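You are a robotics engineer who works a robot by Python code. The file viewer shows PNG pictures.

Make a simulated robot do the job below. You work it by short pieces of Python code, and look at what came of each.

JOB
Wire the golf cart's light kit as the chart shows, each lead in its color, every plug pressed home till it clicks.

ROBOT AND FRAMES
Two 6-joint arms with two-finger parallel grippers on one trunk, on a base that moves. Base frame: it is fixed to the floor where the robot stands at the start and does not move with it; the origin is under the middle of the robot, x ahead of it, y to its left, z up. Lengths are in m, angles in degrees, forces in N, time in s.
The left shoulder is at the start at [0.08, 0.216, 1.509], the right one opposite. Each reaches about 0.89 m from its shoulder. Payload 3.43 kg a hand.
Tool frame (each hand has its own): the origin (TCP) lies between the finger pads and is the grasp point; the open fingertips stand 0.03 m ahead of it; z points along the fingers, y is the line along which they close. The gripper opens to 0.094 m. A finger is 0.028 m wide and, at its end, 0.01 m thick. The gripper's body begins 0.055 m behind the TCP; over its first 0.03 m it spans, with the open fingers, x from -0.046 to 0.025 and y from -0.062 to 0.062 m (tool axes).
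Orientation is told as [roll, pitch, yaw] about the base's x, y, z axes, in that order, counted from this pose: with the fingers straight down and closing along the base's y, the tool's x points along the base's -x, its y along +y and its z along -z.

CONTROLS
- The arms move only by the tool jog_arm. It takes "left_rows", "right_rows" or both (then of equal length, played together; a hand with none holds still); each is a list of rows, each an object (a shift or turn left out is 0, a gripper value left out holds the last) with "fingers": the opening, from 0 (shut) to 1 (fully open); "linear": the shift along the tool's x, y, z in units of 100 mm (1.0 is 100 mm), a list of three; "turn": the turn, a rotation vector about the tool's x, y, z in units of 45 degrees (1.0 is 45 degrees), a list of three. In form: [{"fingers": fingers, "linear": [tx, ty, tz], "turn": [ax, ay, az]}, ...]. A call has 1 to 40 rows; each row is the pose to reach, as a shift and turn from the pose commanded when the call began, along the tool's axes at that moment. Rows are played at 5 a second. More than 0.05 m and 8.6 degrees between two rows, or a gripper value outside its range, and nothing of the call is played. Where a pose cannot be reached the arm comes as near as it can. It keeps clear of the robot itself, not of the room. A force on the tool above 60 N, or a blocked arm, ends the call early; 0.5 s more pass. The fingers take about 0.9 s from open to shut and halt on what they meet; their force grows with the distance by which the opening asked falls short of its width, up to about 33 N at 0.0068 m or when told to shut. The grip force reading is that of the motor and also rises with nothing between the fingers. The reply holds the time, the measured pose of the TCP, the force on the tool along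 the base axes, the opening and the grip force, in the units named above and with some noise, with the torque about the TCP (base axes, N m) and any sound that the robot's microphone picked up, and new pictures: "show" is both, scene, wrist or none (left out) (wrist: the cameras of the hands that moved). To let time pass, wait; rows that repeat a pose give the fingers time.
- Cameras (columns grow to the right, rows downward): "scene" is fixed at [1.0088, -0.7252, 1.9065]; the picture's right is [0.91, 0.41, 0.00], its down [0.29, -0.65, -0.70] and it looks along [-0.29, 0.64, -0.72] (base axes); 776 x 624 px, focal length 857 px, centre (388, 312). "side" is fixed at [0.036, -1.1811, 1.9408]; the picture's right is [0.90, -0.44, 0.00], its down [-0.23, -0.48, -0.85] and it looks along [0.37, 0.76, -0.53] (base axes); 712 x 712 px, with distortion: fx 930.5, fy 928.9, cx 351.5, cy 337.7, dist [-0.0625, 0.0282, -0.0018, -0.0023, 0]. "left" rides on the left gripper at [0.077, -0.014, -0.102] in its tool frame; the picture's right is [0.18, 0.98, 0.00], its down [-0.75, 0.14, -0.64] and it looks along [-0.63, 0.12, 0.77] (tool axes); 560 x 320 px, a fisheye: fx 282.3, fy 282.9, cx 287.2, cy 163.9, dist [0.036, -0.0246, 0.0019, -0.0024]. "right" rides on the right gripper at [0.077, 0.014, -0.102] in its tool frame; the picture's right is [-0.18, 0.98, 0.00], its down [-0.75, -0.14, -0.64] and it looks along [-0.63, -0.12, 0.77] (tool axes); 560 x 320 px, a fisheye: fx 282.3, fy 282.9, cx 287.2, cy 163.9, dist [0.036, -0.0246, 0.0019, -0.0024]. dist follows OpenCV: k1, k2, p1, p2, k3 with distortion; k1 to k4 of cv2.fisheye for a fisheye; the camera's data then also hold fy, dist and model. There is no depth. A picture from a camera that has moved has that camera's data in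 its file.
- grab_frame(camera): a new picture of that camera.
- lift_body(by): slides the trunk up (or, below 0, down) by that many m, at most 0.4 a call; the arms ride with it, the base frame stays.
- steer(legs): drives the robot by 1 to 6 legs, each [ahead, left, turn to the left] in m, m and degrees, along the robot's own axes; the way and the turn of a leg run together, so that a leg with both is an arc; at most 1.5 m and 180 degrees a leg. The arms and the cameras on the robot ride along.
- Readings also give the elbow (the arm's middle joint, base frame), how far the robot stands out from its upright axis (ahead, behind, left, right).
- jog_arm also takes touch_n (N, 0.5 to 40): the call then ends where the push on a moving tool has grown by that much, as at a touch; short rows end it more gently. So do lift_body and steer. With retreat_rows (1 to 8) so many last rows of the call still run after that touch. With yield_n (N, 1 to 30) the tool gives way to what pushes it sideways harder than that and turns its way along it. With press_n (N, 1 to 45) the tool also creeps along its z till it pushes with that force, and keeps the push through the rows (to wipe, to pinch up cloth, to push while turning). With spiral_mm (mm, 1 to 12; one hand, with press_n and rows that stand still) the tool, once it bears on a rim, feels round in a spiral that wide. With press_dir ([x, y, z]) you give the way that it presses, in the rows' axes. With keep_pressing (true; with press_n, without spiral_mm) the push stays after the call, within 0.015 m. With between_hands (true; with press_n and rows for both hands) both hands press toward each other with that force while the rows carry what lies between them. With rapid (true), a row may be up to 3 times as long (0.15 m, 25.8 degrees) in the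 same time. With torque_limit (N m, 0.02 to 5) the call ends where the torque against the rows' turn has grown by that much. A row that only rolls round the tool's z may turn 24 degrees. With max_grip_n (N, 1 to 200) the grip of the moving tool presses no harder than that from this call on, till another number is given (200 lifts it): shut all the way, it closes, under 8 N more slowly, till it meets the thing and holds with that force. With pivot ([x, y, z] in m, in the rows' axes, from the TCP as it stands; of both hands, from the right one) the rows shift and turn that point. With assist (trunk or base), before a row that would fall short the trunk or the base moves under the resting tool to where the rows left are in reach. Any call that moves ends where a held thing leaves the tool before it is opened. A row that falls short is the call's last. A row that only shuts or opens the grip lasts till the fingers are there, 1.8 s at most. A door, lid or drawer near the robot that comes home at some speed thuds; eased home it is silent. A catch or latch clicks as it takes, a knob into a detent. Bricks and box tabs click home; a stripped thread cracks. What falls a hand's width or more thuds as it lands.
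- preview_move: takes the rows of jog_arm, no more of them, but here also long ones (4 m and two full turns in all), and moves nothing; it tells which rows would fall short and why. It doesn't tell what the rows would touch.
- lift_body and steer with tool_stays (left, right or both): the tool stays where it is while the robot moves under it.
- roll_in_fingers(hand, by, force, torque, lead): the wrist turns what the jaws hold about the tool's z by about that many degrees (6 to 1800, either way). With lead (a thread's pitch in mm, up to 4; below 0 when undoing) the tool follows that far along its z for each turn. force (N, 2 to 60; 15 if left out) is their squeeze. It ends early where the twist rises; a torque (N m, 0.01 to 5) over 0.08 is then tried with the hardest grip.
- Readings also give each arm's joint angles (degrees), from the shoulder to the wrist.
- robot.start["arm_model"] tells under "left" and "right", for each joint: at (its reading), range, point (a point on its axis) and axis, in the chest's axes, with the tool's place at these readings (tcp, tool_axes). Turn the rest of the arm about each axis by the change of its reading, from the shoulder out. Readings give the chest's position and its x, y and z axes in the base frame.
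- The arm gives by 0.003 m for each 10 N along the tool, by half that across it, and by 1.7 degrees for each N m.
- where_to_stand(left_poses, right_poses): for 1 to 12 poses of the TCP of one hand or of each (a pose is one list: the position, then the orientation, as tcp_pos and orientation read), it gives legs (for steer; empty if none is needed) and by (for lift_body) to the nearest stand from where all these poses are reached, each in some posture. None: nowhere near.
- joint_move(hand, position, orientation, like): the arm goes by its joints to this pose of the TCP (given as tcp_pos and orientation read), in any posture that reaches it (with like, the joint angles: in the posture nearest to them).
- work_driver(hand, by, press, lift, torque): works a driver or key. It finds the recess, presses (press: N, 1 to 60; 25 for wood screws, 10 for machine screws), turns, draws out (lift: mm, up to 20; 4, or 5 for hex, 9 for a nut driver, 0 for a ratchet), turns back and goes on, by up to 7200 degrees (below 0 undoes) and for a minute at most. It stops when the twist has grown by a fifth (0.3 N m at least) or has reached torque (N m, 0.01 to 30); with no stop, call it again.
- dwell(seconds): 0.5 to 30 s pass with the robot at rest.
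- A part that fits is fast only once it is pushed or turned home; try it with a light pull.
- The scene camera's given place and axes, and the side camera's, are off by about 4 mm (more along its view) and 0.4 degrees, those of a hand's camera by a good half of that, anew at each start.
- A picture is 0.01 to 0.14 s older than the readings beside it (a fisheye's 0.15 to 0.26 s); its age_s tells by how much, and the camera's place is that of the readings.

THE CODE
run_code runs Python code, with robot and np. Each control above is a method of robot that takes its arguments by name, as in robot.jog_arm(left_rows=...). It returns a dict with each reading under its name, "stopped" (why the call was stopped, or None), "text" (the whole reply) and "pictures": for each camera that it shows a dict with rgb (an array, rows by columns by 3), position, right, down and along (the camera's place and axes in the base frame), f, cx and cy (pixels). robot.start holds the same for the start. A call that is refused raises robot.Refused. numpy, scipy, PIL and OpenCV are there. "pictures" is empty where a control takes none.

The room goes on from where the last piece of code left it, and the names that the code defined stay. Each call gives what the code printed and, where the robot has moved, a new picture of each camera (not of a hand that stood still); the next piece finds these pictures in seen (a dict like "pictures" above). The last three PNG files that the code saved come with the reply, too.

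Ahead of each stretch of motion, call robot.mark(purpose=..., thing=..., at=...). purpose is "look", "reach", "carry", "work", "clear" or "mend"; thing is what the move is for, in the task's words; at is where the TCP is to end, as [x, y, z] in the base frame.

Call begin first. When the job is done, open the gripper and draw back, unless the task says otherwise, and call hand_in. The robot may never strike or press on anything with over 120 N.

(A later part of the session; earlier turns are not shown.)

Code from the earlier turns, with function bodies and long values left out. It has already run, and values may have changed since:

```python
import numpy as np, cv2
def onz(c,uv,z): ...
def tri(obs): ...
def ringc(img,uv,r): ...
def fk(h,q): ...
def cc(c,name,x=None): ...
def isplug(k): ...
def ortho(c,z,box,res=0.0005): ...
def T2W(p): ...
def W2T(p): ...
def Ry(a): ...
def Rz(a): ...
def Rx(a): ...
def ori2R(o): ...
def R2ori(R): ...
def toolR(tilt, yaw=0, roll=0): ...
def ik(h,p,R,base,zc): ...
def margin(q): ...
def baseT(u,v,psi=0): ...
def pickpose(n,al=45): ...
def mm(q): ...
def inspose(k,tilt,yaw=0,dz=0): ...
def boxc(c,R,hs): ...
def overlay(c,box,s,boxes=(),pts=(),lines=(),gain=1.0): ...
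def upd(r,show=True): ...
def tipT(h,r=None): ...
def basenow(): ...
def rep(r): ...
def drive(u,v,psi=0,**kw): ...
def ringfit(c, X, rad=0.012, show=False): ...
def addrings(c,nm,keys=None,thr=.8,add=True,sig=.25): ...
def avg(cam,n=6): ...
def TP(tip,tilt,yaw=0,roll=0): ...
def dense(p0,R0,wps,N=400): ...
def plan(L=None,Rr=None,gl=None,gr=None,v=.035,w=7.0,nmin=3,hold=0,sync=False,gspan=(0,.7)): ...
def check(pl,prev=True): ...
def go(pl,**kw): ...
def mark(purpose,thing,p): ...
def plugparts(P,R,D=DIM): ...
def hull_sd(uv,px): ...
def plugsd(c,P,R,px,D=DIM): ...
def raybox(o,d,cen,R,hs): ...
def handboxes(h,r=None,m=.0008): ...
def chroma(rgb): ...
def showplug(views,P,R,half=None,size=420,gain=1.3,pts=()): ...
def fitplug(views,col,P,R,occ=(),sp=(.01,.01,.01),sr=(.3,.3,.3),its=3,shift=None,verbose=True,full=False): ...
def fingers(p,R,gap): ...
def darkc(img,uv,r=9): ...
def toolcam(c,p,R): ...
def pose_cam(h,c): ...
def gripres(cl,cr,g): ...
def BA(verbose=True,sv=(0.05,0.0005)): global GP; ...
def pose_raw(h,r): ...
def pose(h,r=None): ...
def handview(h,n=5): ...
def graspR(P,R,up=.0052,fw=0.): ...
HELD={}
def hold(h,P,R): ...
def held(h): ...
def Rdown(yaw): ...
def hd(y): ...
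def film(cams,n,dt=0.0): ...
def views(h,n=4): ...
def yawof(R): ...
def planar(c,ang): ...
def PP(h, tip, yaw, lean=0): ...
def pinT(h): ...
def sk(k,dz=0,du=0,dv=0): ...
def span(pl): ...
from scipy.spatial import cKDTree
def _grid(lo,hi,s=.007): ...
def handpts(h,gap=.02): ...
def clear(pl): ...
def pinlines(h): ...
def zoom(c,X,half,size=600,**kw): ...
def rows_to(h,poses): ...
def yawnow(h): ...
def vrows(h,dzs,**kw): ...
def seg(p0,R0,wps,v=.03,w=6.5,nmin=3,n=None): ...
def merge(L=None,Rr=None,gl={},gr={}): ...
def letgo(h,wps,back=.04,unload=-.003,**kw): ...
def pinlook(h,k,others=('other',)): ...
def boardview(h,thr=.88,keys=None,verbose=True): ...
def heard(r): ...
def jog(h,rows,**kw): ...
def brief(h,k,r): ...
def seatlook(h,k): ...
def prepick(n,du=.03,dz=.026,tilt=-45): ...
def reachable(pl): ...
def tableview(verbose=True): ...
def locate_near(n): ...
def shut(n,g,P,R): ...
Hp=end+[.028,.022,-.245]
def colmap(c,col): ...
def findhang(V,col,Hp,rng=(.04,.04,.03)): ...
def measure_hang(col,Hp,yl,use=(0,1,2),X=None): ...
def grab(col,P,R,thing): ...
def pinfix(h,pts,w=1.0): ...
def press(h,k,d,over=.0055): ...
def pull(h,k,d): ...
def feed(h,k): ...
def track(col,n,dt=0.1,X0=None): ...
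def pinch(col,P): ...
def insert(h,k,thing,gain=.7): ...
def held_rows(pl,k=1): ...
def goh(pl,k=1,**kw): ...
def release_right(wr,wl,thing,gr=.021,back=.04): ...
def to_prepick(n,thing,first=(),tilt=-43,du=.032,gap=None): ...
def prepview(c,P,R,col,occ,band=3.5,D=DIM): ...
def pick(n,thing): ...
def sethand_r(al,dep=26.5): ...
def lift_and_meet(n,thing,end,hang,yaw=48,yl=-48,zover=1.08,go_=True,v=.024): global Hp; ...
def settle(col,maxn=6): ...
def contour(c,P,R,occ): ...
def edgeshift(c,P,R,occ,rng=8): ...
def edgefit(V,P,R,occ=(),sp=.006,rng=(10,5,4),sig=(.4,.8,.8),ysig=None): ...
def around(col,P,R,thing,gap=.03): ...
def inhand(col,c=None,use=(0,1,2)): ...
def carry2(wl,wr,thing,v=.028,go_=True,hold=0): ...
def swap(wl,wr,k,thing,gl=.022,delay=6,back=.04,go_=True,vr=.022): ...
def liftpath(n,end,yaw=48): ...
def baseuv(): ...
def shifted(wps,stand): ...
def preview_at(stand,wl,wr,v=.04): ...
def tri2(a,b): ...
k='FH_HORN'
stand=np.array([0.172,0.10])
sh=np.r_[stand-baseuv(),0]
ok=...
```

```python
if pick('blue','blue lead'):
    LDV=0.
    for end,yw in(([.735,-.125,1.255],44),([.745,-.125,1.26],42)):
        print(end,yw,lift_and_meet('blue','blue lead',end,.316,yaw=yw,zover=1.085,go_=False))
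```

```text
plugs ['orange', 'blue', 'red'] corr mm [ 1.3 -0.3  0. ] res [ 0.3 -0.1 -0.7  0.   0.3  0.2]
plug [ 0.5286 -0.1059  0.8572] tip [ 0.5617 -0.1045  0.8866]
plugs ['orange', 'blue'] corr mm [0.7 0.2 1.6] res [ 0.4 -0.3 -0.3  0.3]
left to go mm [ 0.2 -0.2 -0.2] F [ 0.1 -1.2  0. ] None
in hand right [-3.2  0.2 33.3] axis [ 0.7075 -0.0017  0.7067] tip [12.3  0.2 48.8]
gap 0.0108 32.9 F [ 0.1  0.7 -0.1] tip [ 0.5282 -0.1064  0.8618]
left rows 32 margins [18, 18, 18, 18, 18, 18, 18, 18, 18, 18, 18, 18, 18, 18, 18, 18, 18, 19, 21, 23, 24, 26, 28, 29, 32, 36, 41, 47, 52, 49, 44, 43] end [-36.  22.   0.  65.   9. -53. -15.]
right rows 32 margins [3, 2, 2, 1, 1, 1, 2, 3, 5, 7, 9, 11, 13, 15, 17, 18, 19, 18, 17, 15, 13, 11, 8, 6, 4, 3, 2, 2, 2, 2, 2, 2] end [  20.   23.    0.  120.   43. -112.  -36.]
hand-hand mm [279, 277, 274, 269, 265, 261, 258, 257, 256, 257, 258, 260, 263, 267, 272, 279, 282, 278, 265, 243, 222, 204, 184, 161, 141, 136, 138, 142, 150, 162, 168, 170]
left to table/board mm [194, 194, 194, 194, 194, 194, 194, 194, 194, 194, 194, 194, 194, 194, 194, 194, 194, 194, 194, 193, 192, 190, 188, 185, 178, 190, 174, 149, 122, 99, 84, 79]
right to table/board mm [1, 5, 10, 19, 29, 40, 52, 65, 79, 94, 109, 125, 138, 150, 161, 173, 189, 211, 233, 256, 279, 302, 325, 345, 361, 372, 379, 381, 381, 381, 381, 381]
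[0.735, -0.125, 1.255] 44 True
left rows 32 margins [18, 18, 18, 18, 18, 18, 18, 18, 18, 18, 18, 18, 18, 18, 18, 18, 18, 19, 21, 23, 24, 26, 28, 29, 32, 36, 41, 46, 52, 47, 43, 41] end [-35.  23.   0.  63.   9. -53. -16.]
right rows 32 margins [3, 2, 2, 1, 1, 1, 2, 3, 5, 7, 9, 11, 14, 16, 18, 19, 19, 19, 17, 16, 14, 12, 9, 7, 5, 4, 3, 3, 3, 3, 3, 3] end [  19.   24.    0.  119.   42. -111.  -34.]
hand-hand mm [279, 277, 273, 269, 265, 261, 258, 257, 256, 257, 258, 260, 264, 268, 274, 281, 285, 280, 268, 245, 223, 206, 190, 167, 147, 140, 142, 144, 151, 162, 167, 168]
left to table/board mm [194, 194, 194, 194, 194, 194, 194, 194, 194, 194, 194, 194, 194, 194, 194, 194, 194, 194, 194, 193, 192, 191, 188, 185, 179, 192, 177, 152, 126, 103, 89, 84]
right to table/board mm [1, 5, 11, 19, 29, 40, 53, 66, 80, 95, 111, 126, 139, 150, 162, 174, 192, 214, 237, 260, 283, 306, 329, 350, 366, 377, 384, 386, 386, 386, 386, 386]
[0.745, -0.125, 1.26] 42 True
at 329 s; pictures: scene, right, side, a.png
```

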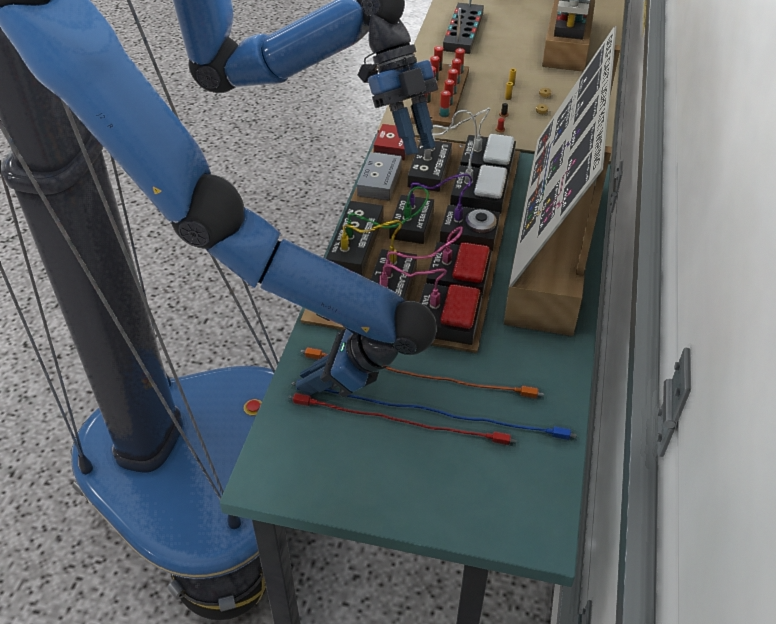

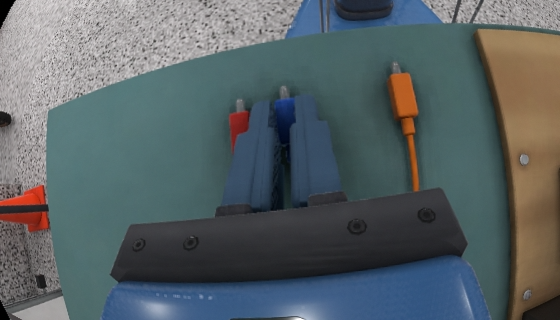

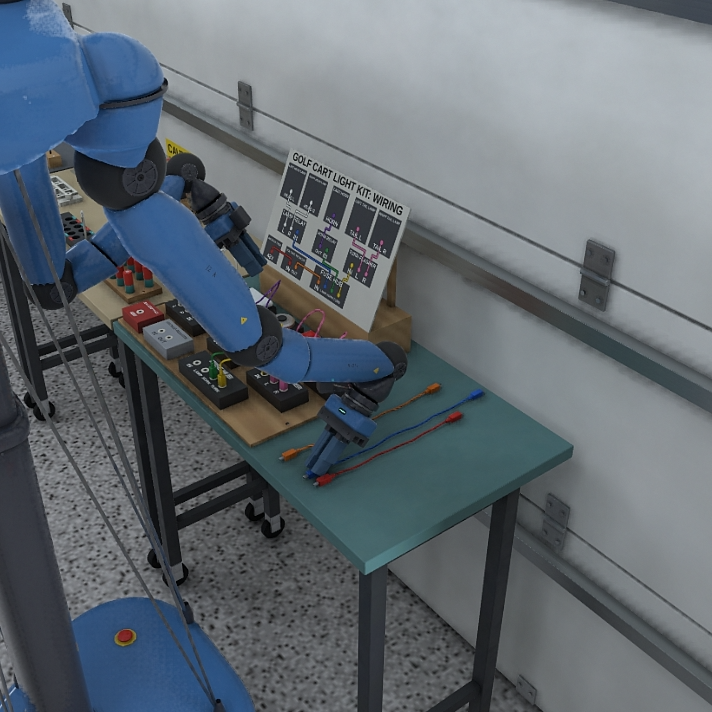

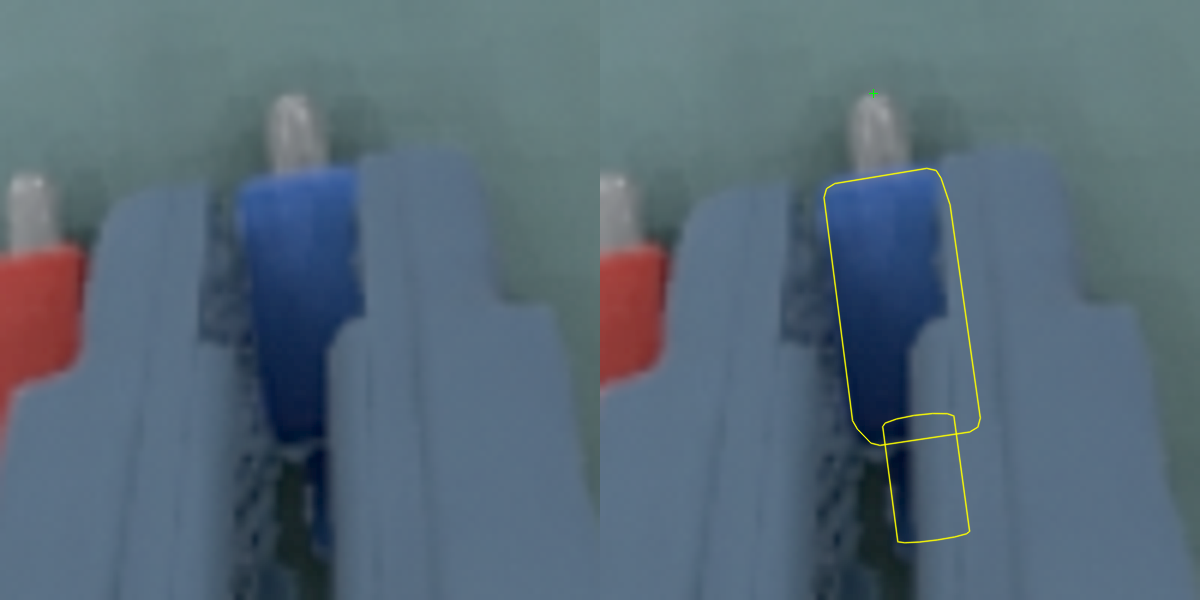

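```python
def poly(*p):
    p=np.array(p,float); return np.vstack([np.linspace(a,b,12) for a,b in zip(p[:-1],p[1:])])
LOOPS=[poly([.606,.103,.90],[.61,.10,.945],[.66,.085,.95],[.705,.05,.985],[.717,.046,1.008],[.71,.065,.985],[.698,.084,.94],[.698,.084,.9]),
 poly([.606,.137,.9],[.61,.137,.945],[.66,.13,.95],[.715,.125,.985],[.722,.146,1.012],[.705,.185,.98],[.698,.194,.9]),
 poly([.515,.186,.9],[.519,.185,.945],[.557,.175,.948],[.61,.135,.99],[.624,.131,1.018],[.61,.16,.99],[.606,.171,.9]),
 poly([.515,.22,.9],[.519,.22,.945],[.56,.22,.948],[.63,.23,.98],[.64,.25,1.025],[.615,.285,1.0],[.606,.295,.9]),
 poly([.606,.329,.9],[.61,.329,.945],[.65,.32,.95],[.715,.271,1.024],[.70,.30,.98],[.698,.312,.9]),
 poly([.606,.487,.9],[.61,.487,.945],[.65,.485,.95],[.69,.47,1.035],[.70,.44,1.01],[.698,.43,.9]),
 poly([.606,.521,.9],[.61,.521,.945],[.65,.52,.95],[.72,.50,1.02],[.698,.54,.96],[.698,.54,.9])]
_clear0=globals().get('_clear0',clear)
def clear(pl):
    _clear0(pl); T=cKDTree(np.vstack(LOOPS))
    for h,ps in pl[1].items():
        q=handpts(h,.03 if HELD.get(h) is None else .012)
        if HELD.get(h) is not None: q=np.vstack([q,HELD[h][0]+np.outer(np.linspace(-.03,.022,8),HELD[h][1][:,0])])
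        print(h,'to loops mm',[int(1e3*T.query(W2T(p+q@R.T))[0].min()) for p,R in ps])
print(lift_and_meet('blue','blue lead',[.742,-.135,1.26],.316,yaw=43,zover=1.085,go_=False))
```

```text
left rows 32 margins [18, 18, 18, 18, 18, 18, 18, 18, 18, 18, 18, 18, 18, 18, 18, 18, 19, 21, 22, 24, 25, 27, 29, 30, 33, 38, 43, 48, 53, 46, 42, 40] end [-36.  24.   0.  63.   8. -52. -14.]
right rows 32 margins [3, 2, 2, 1, 1, 1, 2, 3, 5, 7, 9, 11, 14, 16, 17, 18, 19, 18, 17, 15, 13, 11, 8, 6, 4, 3, 2, 2, 2, 2, 2, 2] end [  21.   24.    0.  119.   43. -112.  -36.]
hand-hand mm [279, 277, 273, 269, 265, 261, 259, 257, 257, 258, 260, 263, 267, 273, 279, 283, 279, 268, 253, 231, 212, 196, 180, 158, 141, 139, 141, 145, 153, 164, 168, 169]
left to table/board mm [194, 194, 194, 194, 194, 194, 194, 194, 194, 194, 194, 194, 194, 194, 194, 194, 194, 194, 194, 193, 191, 190, 187, 184, 199, 194, 172, 148, 122, 101, 89, 84]
right to table/board mm [1, 5, 11, 19, 29, 40, 53, 66, 80, 95, 111, 127, 139, 151, 162, 175, 192, 214, 237, 260, 283, 306, 329, 350, 366, 377, 384, 386, 386, 386, 386, 386]
left to loops mm [59, 59, 59, 59, 59, 59, 59, 59, 59, 59, 59, 59, 59, 59, 59, 59, 62, 72, 67, 64, 70, 82, 83, 73, 67, 61, 58, 54, 33, 24, 21, 19]
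right to loops mm [114, 116, 113, 111, 110, 111, 115, 117, 118, 122, 129, 138, 147, 150, 153, 159, 168, 180, 194, 207, 220, 234, 250, 264, 276, 285, 290, 291, 291, 291, 291, 291]
True
at 329 s; pictures: scene, side
```

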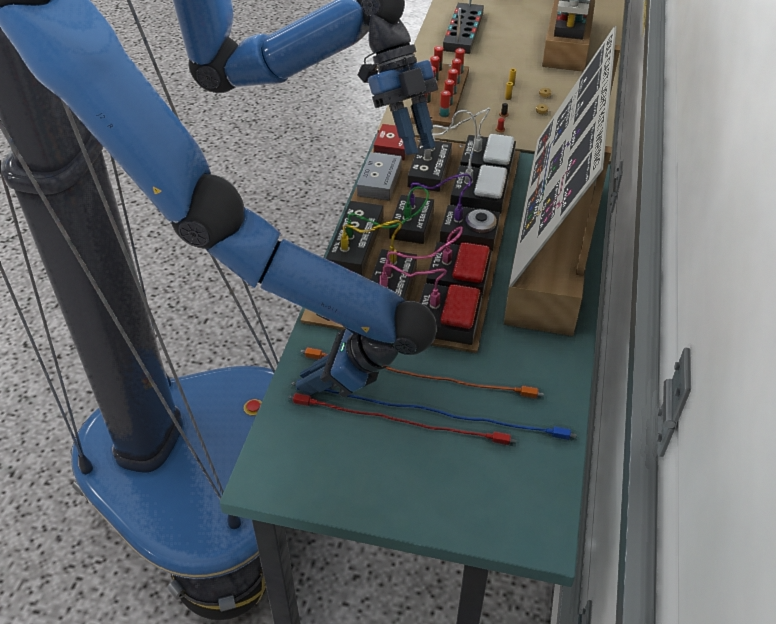

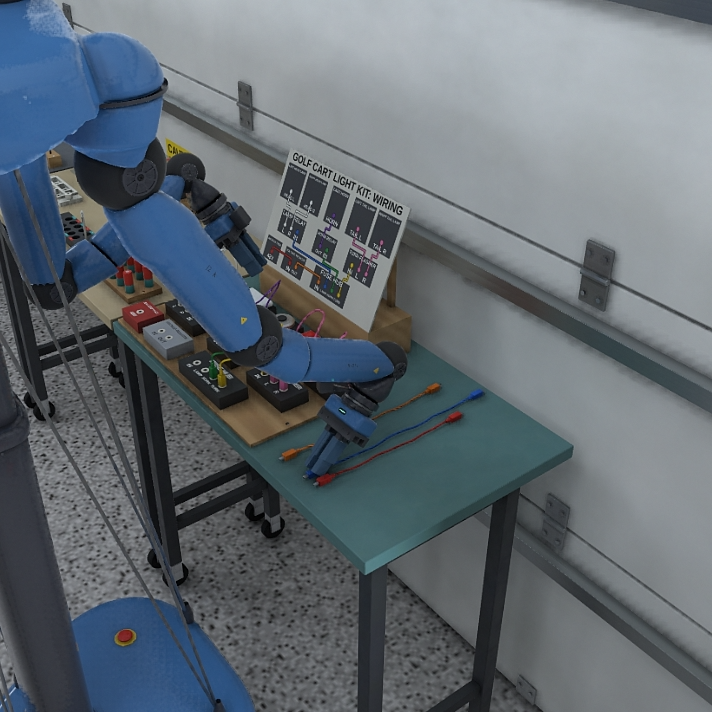

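```python
LDV=.008
if lift_and_meet('blue','blue lead',[.745,-.14,1.26],.316,yaw=43,zover=1.085):
    print(Hp); X=settle('blue'); X=settle('blue')
```

```text
left rows 32 margins [18, 18, 18, 18, 18, 18, 18, 18, 18, 18, 18, 18, 18, 18, 18, 18, 19, 21, 22, 24, 25, 27, 29, 31, 33, 38, 43, 48, 52, 45, 40, 38] end [-37.  25.   0.  61.   8. -52. -14.]
right rows 32 margins [3, 2, 2, 1, 1, 1, 2, 3, 5, 7, 9, 11, 14, 16, 18, 19, 19, 18, 17, 15, 13, 11, 8, 6, 5, 3, 3, 2, 2, 2, 2, 2] end [  21.   25.    0.  118.   43. -112.  -36.]
hand-hand mm [279, 277, 273, 269, 265, 261, 258, 257, 256, 257, 258, 260, 264, 269, 275, 279, 276, 266, 253, 233, 215, 199, 184, 161, 143, 140, 142, 145, 153, 164, 168, 169]
left to table/board mm [194, 194, 194, 194, 194, 194, 194, 194, 194, 194, 194, 194, 194, 194, 194, 194, 194, 194, 194, 193, 191, 190, 187, 184, 206, 195, 172, 148, 123, 102, 89, 84]
right to table/board mm [1, 5, 11, 19, 29, 41, 53, 66, 81, 96, 111, 127, 140, 151, 162, 175, 193, 215, 237, 260, 283, 306, 329, 350, 366, 377, 384, 386, 386, 386, 386, 386]
left to loops mm [59, 59, 59, 59, 59, 59, 59, 59, 59, 59, 59, 59, 59, 59, 59, 59, 62, 73, 67, 64, 70, 83, 83, 74, 69, 65, 62, 57, 36, 29, 25, 24]
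right to loops mm [114, 116, 113, 111, 110, 111, 115, 117, 117, 121, 127, 136, 144, 145, 149, 155, 164, 178, 194, 210, 224, 239, 254, 268, 280, 288, 293, 295, 295, 295, 295, 295]
t 335.9 stopped: None ["left joints allow a turn about the tool's z of: [150.0, -180.0]", "right joints allow a turn about the tool's z of: [200.0, -130.0]"] base [0.1645 0.1113] -0.3 zc 1.5084
  l tip [ 0.7357 -0.0724  0.9447] ori [  0.  -35.1 -47.8] F [ 0.1 -0.5 -0.1] gap 0.0501 0.0 q [-36  24   0  63   8 -52 -14]
  r tip [ 0.7449 -0.1414  1.2612] ori [ -0.1 -45.2  43.1] F [-0.2  0.5 -0.8] gap 0.0108 33.1 q [  20   25    0  118   43 -112  -36]
[ 0.7733 -0.1154  0.944 ]
[ 0.8093 -0.1214  0.948 ] 5.5
[ 0.8013 -0.1194  0.944 ] 5.6
[ 0.7953 -0.1174  0.94  ] 5.6
[ 0.7893 -0.1194  0.94  ] 5.6
[ 0.7853 -0.1194  0.94  ] 5.6
[ 0.7833 -0.1194  0.94  ] 5.6
[ 0.7833 -0.1194  0.94  ] 5.6
[ 0.7833 -0.1194  0.94  ] 5.6
at 340 s; pictures: scene, right, left, side
```

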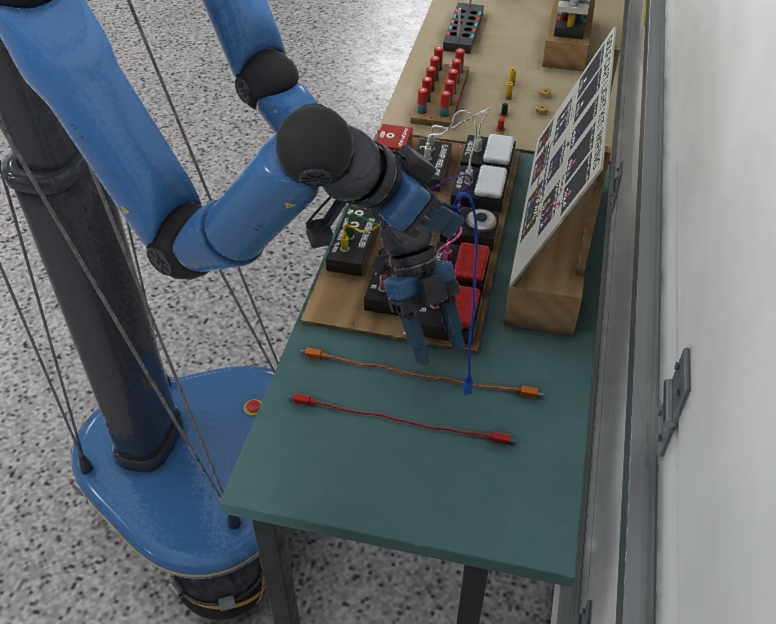

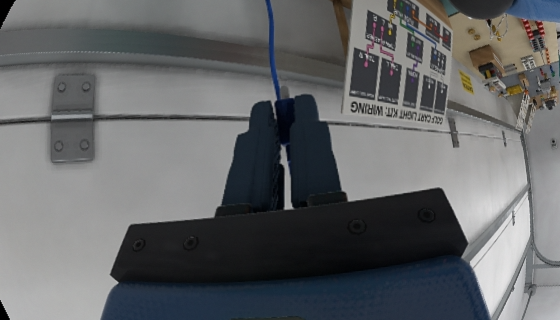

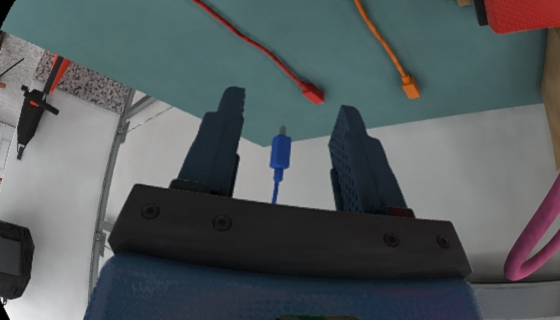

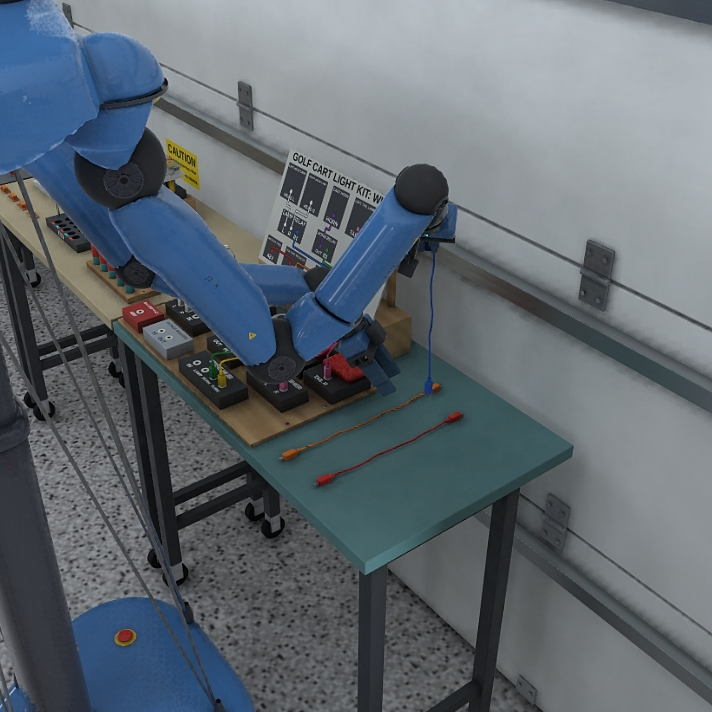

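```python
P,R=measure_hang('blue',Hp,-48)
if abs(yawof(R)+48)<16 and abs(W2T(P)[2]-.942)<.008:
    P=P+T2W([-.002,0,0])
    P,R=around('blue',P,R,'blue lead, hanging plug')
```

```text
found [ 0.7833 -0.1194  0.942 ] 8.41
blue d mm [-2.3  0.1  0.2] deg [20.5  0.8 -1.5] sig [0.4 0.2 1.1] [3.  1.6 0.6] shift,dil [ 0.   0.  -0.2  1.  -0.2  0.4  0.1 -0.  -0.1] npx [686, 265, 237] rms 0.17
plug [ 0.7834 -0.1195  0.9443] axis [-0.0301 -0.0023 -0.9995] yaw -68.5 tip [ 0.7359 -0.072   0.9456]
at 340 s; pictures: a.png
```

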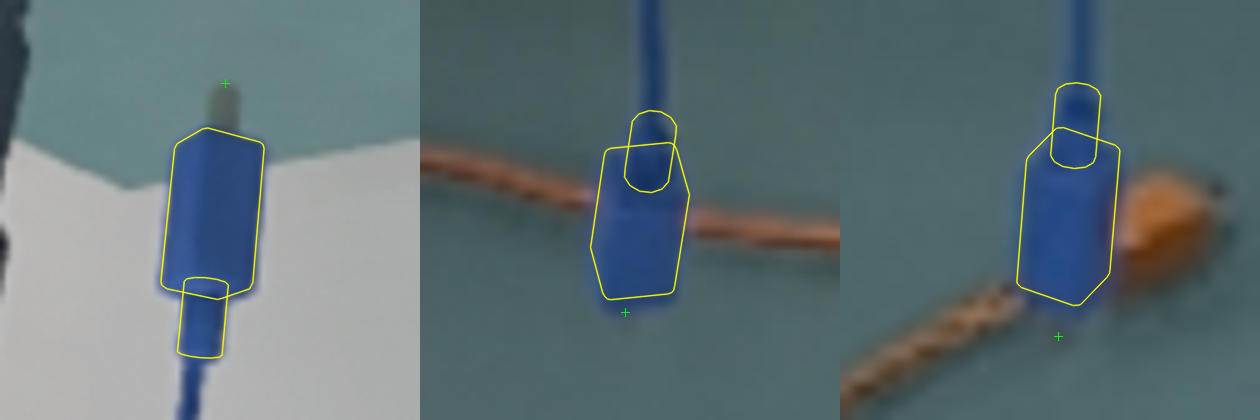

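```python
for yl in(-55,-58,-62):
    g=TP(W2T(P)+0.003*hd(yl)+[-.002,0,-0.0005],35,yl); pl=merge(seg(*pose('left'),[g],v=.012,w=3),None); print(yl,reachable(pl)); clear(pl)
```

```text
-55 True
hand-hand mm [170, 164, 157, 151, 144, 138, 132, 127, 125]
left to table/board mm [86, 86, 86, 85, 85, 85, 85, 84, 84]
left to loops mm [25, 32, 39, 44, 42, 40, 38, 37, 36]
-58 True
hand-hand mm [170, 164, 158, 151, 145, 140, 134, 129, 128]
left to table/board mm [86, 86, 86, 85, 85, 85, 85, 84, 84]
left to loops mm [25, 32, 40, 41, 37, 34, 31, 29, 28]
-62 True
hand-hand mm [170, 164, 158, 152, 147, 142, 137, 133, 131]
left to table/board mm [86, 86, 86, 85, 85, 85, 85, 84, 84]
left to loops mm [25, 32, 41, 36, 31, 27, 22, 18, 17]
at 340 s; pictures: scene, side
```

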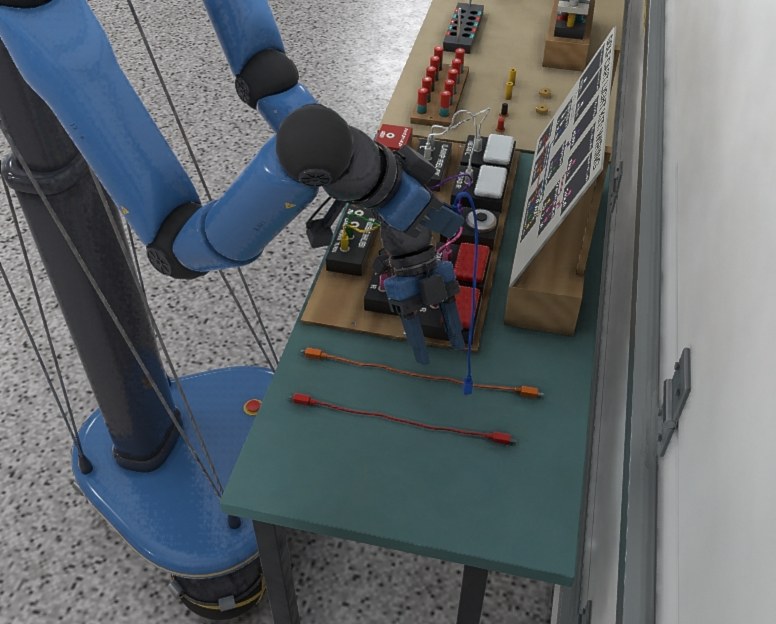

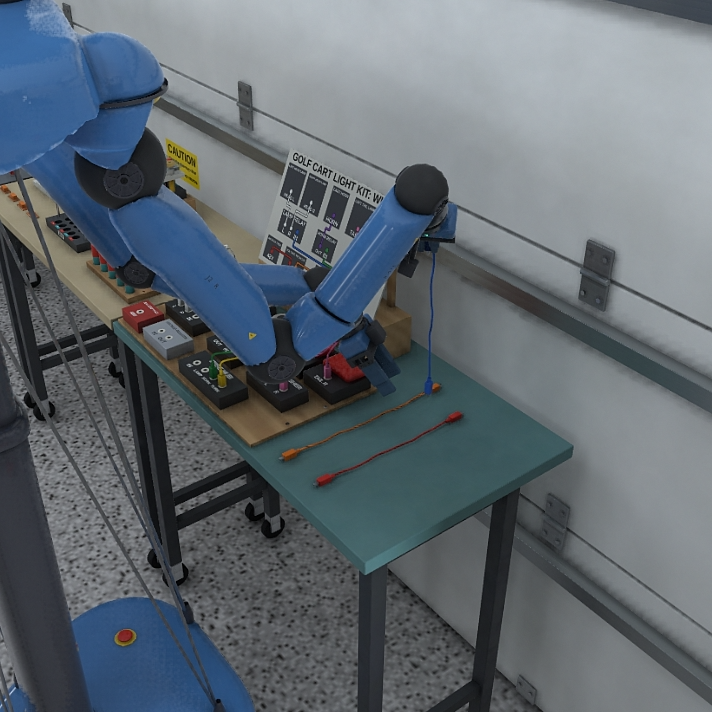

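```python
P,R=around('blue',P+T2W([-.002,0,0]),Rdown(-58),'blue lead, hanging plug')
```

```text
t 342.9 in tool [ 3.3  1.2 25.9] moved [-0.7  1.  -0.9] yaw -14.2
at 343 s; pictures: scene, left, side, b.png
```

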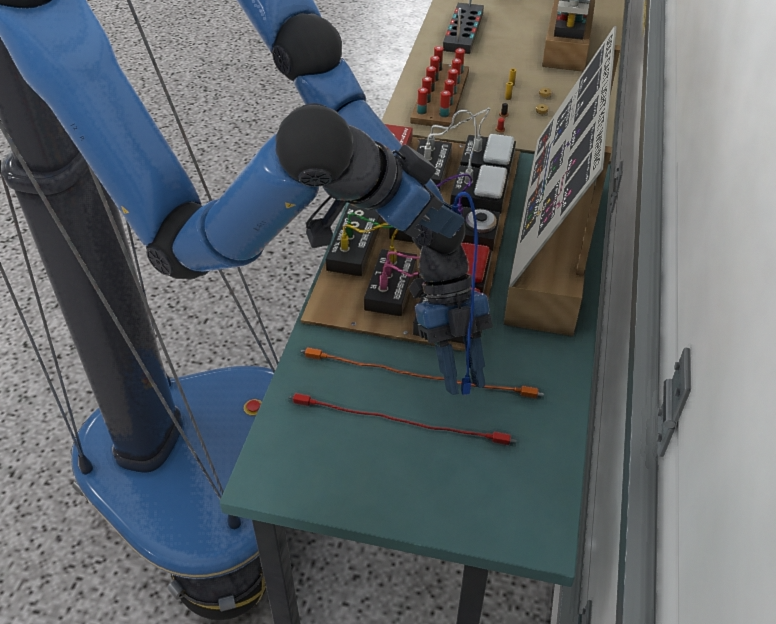

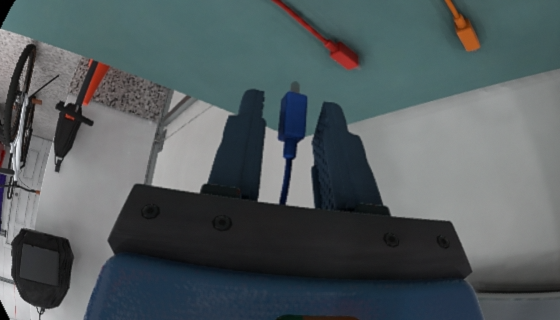

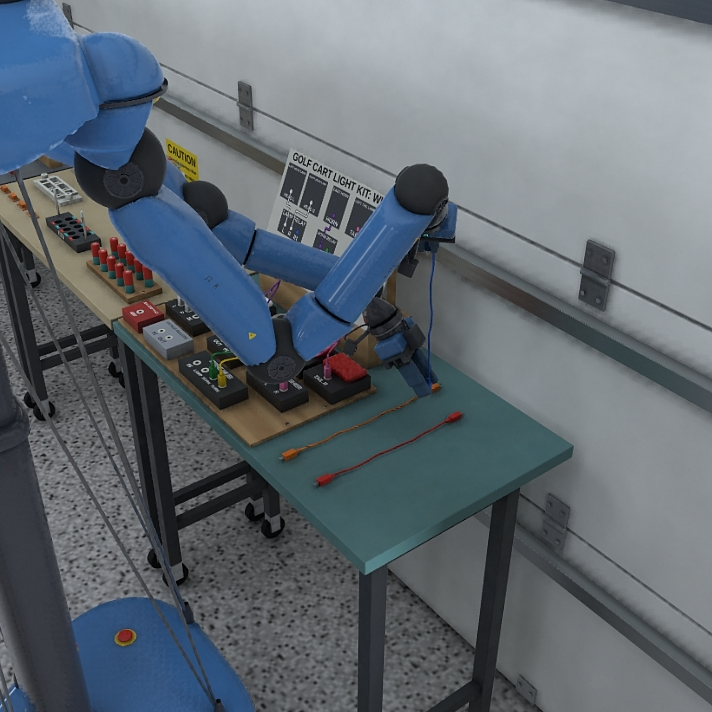

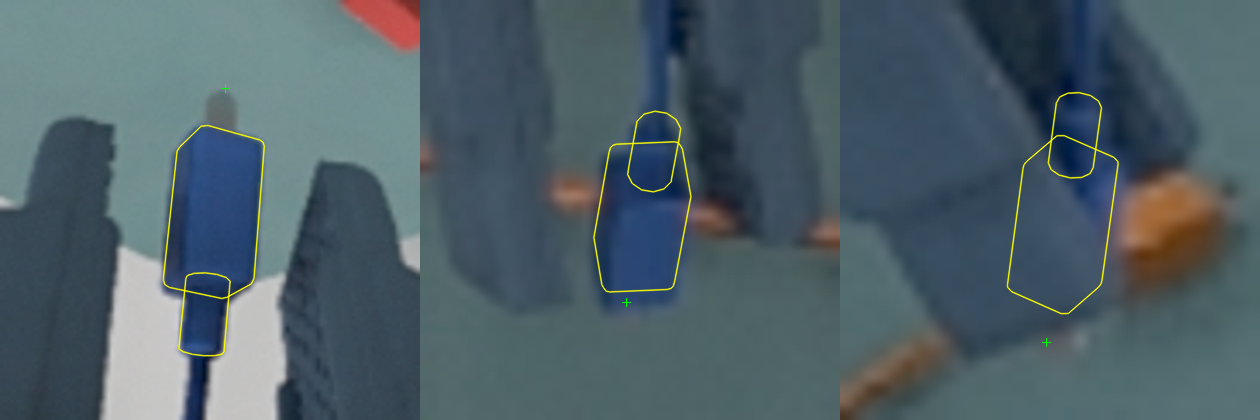

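```python
pinch('blue',P)
```

```text
shift [ 2.   0.6 -2.6] gap 0.0115 33.0
blue d mm [-0.3 -0.2 -3.2] deg [0.1 0.  0.3] sig [0.5 0.2 1. ] [0.2 0.2 0.2] shift,dil [-0.  -0.  -0.1  0.3  0.   0.  -0.1  0.5  0. ] npx [440, 129, 0] rms 0.44
in hand left [ 2.5 -0.2 26.9] axis [0.5785 0.0047 0.8157] tip [15.2 -0.1 44.8]
at 344 s; pictures: scene, left, side, a.png
```

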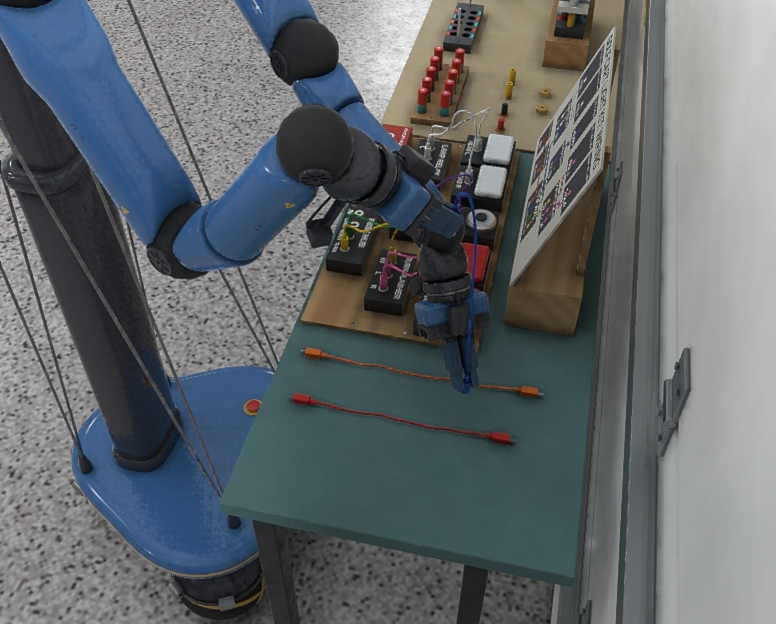

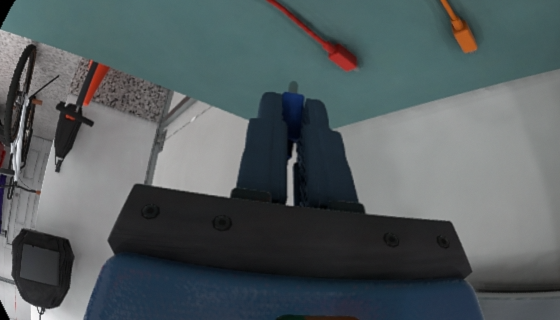

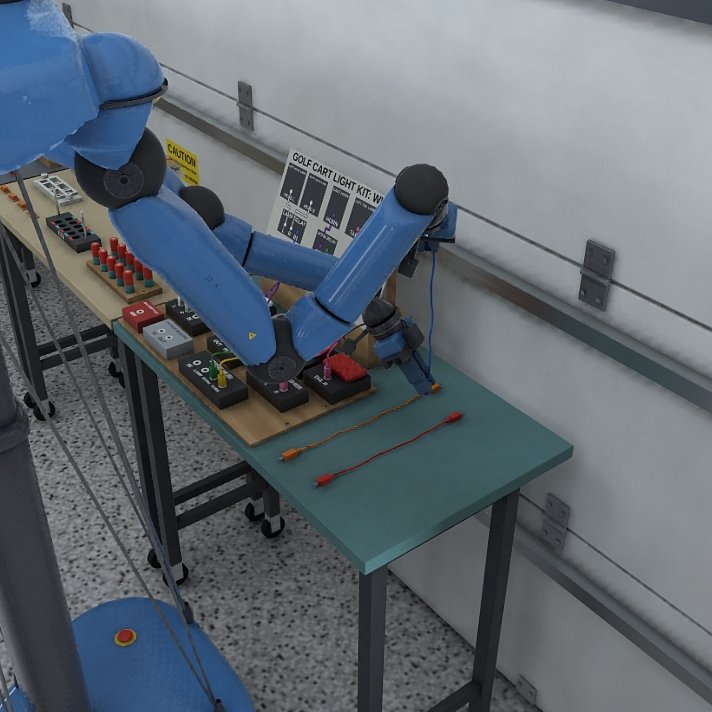

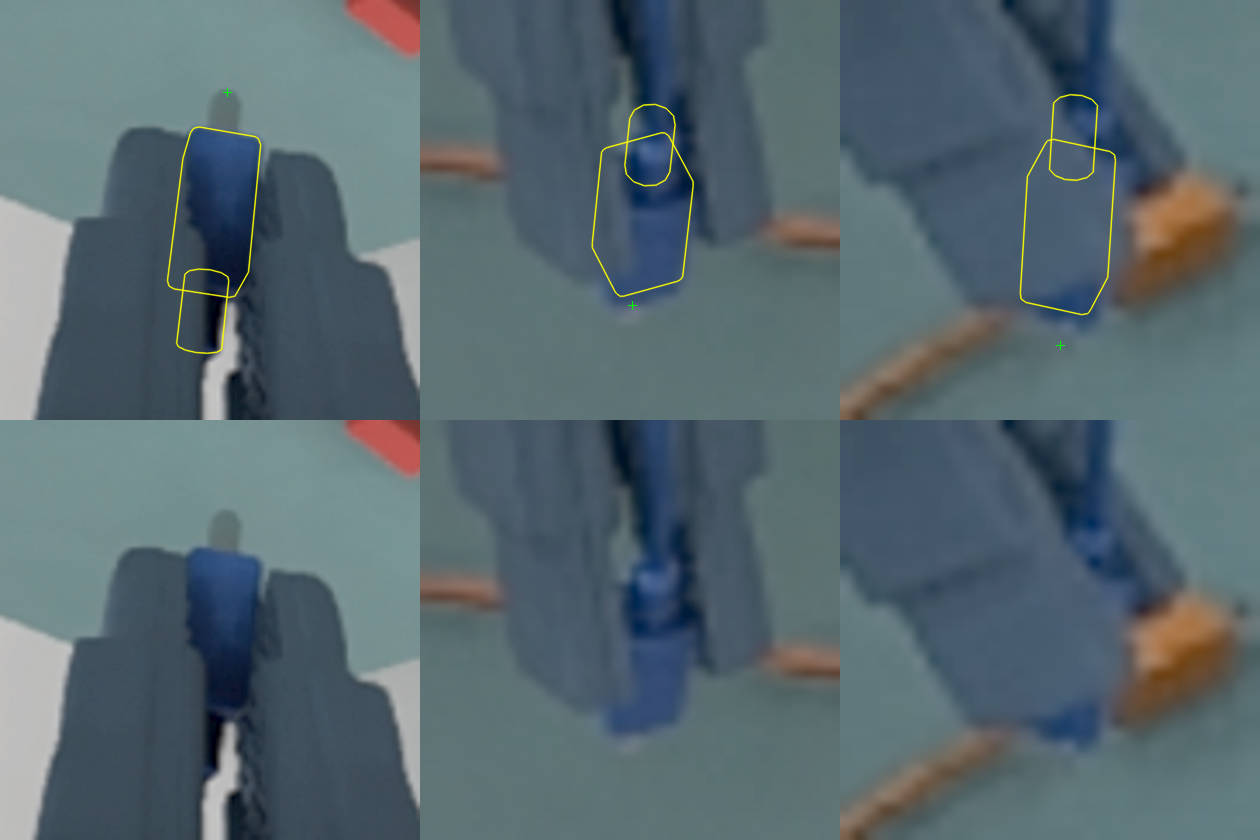

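```python
HELD['left']=(HELD['left'][0]+np.array([-.001,0,.0013]),HELD['left'][1])
for stand in[(0.11,0.33),(0.09,0.33),(0.09,0.29),(0.09,0.37)]:
    wl=[PP('left',sk('LR_IN',.185,-.02),-12),PP('left',sk('LR_IN',.013),-3),PP('left',sk('LR_IN',-.012),-3),TP([0.53,0.47,0.995],35,-52),TP([0.53,0.47,.995],35,-52)]
    wr=[PP('right',np.array([.525,.275,1.108]),30),PP('right',np.array([.515,.275,1.015]),28),PP('right',np.array([.515,.275,1.015]),28),PP('right',sk('FH_LAMP',.012),4),PP('right',sk('FH_LAMP',-.012),4)]
    print(stand,*preview_at(stand,wl,wr))
clear(merge(wl,wr)); span(merge(wl[:3],wr[:3]))
stand=np.array([0.095,0.34]); sh=np.r_[stand-baseuv(),0]
Lp=np.array([0.585,0.445,1.075])-sh; Rp_=np.array([0.525,0.275,1.108])-sh
pl_,pr_=pinT('left'),pinT('right'); print(pl_,pr_,Lp,Rp_)
wl=[PP('left',pl_+[-.012,.015,.09],-54),PP('left',np.array([0.725,0.02,1.075]),-38),PP('left',Lp,-12)]
wr=[PP('right',pr_+[-.02,-.015,-.015],41),PP('right',np.array([0.675,-0.125,1.165]),36),PP('right',Rp_,30)]
carry2(wl,wr,'blue lead',go_=False)
```

```text
(0.11, 0.33) OK {'left': [15, 46, 51, 28, 28], 'right': [4, 17, 17, 40, 43]}
(0.09, 0.33) OK {'left': [18, 48, 53, 30, 30], 'right': [7, 19, 19, 41, 46]}
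(0.09, 0.29) OK {'left': [17, 47, 52, 26, 26], 'right': [9, 22, 22, 44, 49]}
(0.09, 0.37) OK {'left': [20, 51, 56, 30, 30], 'right': [6, 18, 18, 39, 43]}
hand-hand mm [116, 107, 111, 152, 154]
left to table/board mm [185, 13, -11, 84, 84]
right to table/board mm [219, 125, 125, 12, -11]
left to loops mm [110, 15, 10, 84, 84]
right to loops mm [140, 89, 89, 18, 17]
span [0.192 0.23  0.243]
[ 0.7801 -0.1196  0.921 ] [ 0.7483 -0.138   1.239 ] [0.6545 0.2163 1.075 ] [0.5945 0.0463 1.108 ]
left rows 21 margins [0, 8, 18, 28, 37, 45, 44, 40, 37, 34, 32, 31, 30, 29, 28, 27, 24, 21, 19, 18, 18] end [-16.  -5.   0. 128.  -3. -88.   4.]
right rows 21 margins [2, 2, 2, 3, 4, 6, 8, 10, 12, 12, 11, 9, 8, 7, 6, 6, 6, 6, 6, 6, 6] end [-18. -17.   0. 141.   9. -79. -10.]
span [0.316 0.304 0.282 0.251 0.217 0.186 0.165 0.152 0.146 0.144 0.146 0.15  0.155 0.159 0.164 0.168 0.173 0.177 0.181 0.183 0.183]
hand-hand mm [128, 125, 118, 93, 74, 59, 50, 48, 51, 57, 65, 72, 79, 85, 90, 95, 100, 104, 106, 108, 108]
left to table/board mm [73, 83, 100, 124, 149, 171, 188, 201, 212, 210, 184, 170, 178, 161, 171, 180, 185, 185, 185, 185, 185]
right to table/board mm [387, 384, 377, 366, 353, 339, 327, 315, 305, 297, 290, 283, 277, 272, 268, 264, 261, 233, 219, 219, 219]
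left to loops mm [30, 32, 37, 48, 68, 90, 109, 110, 97, 86, 74, 67, 69, 81, 77, 74, 81, 80, 71, 64, 62]
right to loops mm [297, 297, 296, 288, 276, 263, 250, 237, 225, 213, 202, 191, 181, 172, 165, 160, 155, 142, 133, 128, 127]
at 344 s; pictures: scene, side
```

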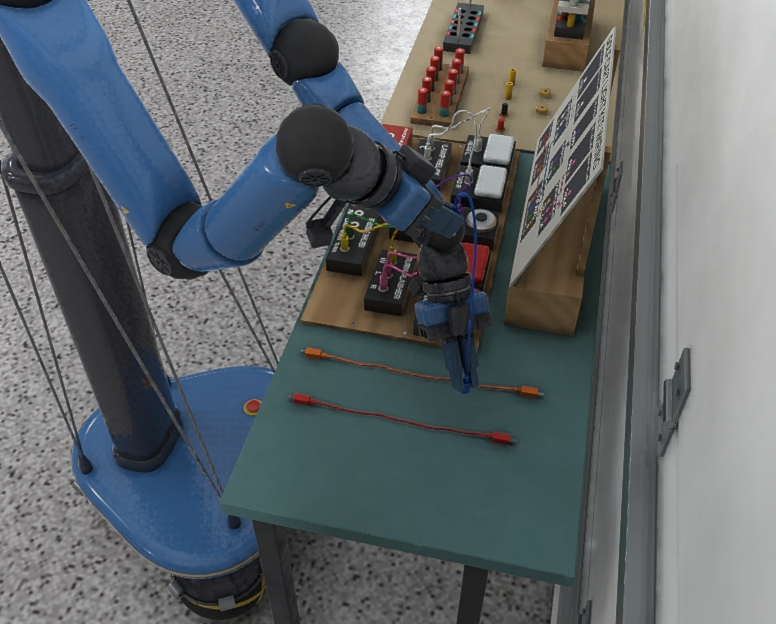

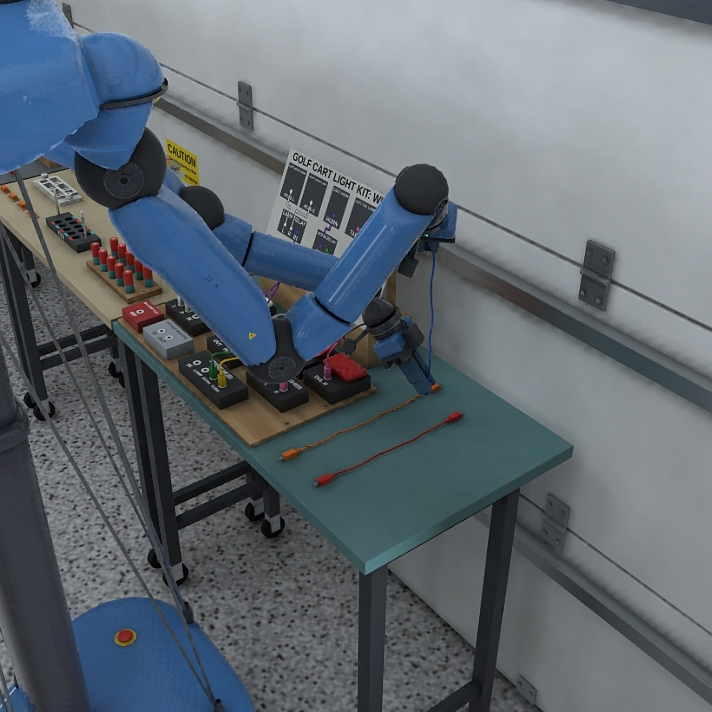

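```python
Rp_=np.array([0.525,0.26,1.108])-sh
wr=[PP('right',pr_+[-.02,-.018,-.012],41),PP('right',np.array([0.675,-0.135,1.17]),36),PP('right',Rp_,30)]
if carry2(wl,wr,'blue lead'):
    mark('carry','blue lead',pose('left')[0]+T2W(sh)); r=drive(*stand)
    print(pinT('left'),pinT('right'))
```

```text
left rows 21 margins [0, 8, 18, 28, 37, 45, 44, 40, 37, 34, 32, 31, 30, 29, 28, 27, 24, 21, 19, 18, 18] end [-16.  -5.   0. 128.  -3. -88.   4.]
right rows 21 margins [2, 2, 2, 2, 4, 5, 7, 9, 11, 12, 11, 9, 8, 7, 6, 6, 5, 5, 5, 5, 5] end [-14. -18.   0. 141.  11. -80. -14.]
span [0.316 0.305 0.285 0.256 0.222 0.192 0.172 0.16  0.155 0.154 0.157 0.161 0.166 0.171 0.176 0.181 0.186 0.191 0.194 0.197 0.197]
hand-hand mm [128, 126, 121, 99, 80, 67, 59, 58, 62, 68, 75, 83, 90, 96, 102, 108, 113, 118, 121, 122, 123]
left to table/board mm [73, 83, 100, 124, 149, 171, 188, 201, 212, 210, 184, 170, 178, 161, 171, 180, 185, 185, 185, 185, 185]
right to table/board mm [387, 385, 380, 370, 357, 344, 331, 319, 309, 300, 293, 286, 280, 275, 270, 266, 262, 253, 232, 231, 219]
left to loops mm [30, 32, 37, 48, 68, 90, 109, 110, 97, 86, 74, 67, 69, 81, 77, 74, 81, 80, 71, 64, 62]
right to loops mm [297, 299, 300, 293, 282, 270, 258, 247, 236, 224, 212, 201, 190, 181, 173, 167, 162, 153, 144, 139, 137]
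t 348.4 stopped: None ["left joints allow a turn about the tool's z of: [170.0, -170.0]", "right joints allow a turn about the tool's z of: [180.0, -160.0]"] base [0.1645 0.1113] -0.3 zc 1.5084
  l tip [0.6577 0.2186 1.0949] ori [  0.3 -35.4 -12.6] F [-0.2 -0.3  0.2] gap 0.0115 33.1 q [-15  -6   0 129  -2 -88   2]
  r tip [0.59   0.0301 1.1313] ori [  0.3 -44.9  29.6] F [0.  0.2 0.5] gap 0.0108 33.3 q [-16 -18   0 141  10 -80 -12]
t 350.7 stopped: None [] base [0.0974 0.3369] -0.8 zc 1.5098
  l tip [0.5897 0.4461 1.0936] ori [  0.1 -35.4 -12.4] F [-0.8  0.2 -0.2] gap 0.0115 32.7 q [-15  -6   0 129  -2 -87   2]
  r tip [0.5225 0.2587 1.1296] ori [  0.4 -45.   29.8] F [-0.4 -0.5 -0.4] gap 0.0108 33.1 q [-16 -18   0 141  10 -80 -12]
[0.5875 0.4463 1.0722] [0.5263 0.2614 1.1075]
at 351 s; pictures: scene, right, left, side
```

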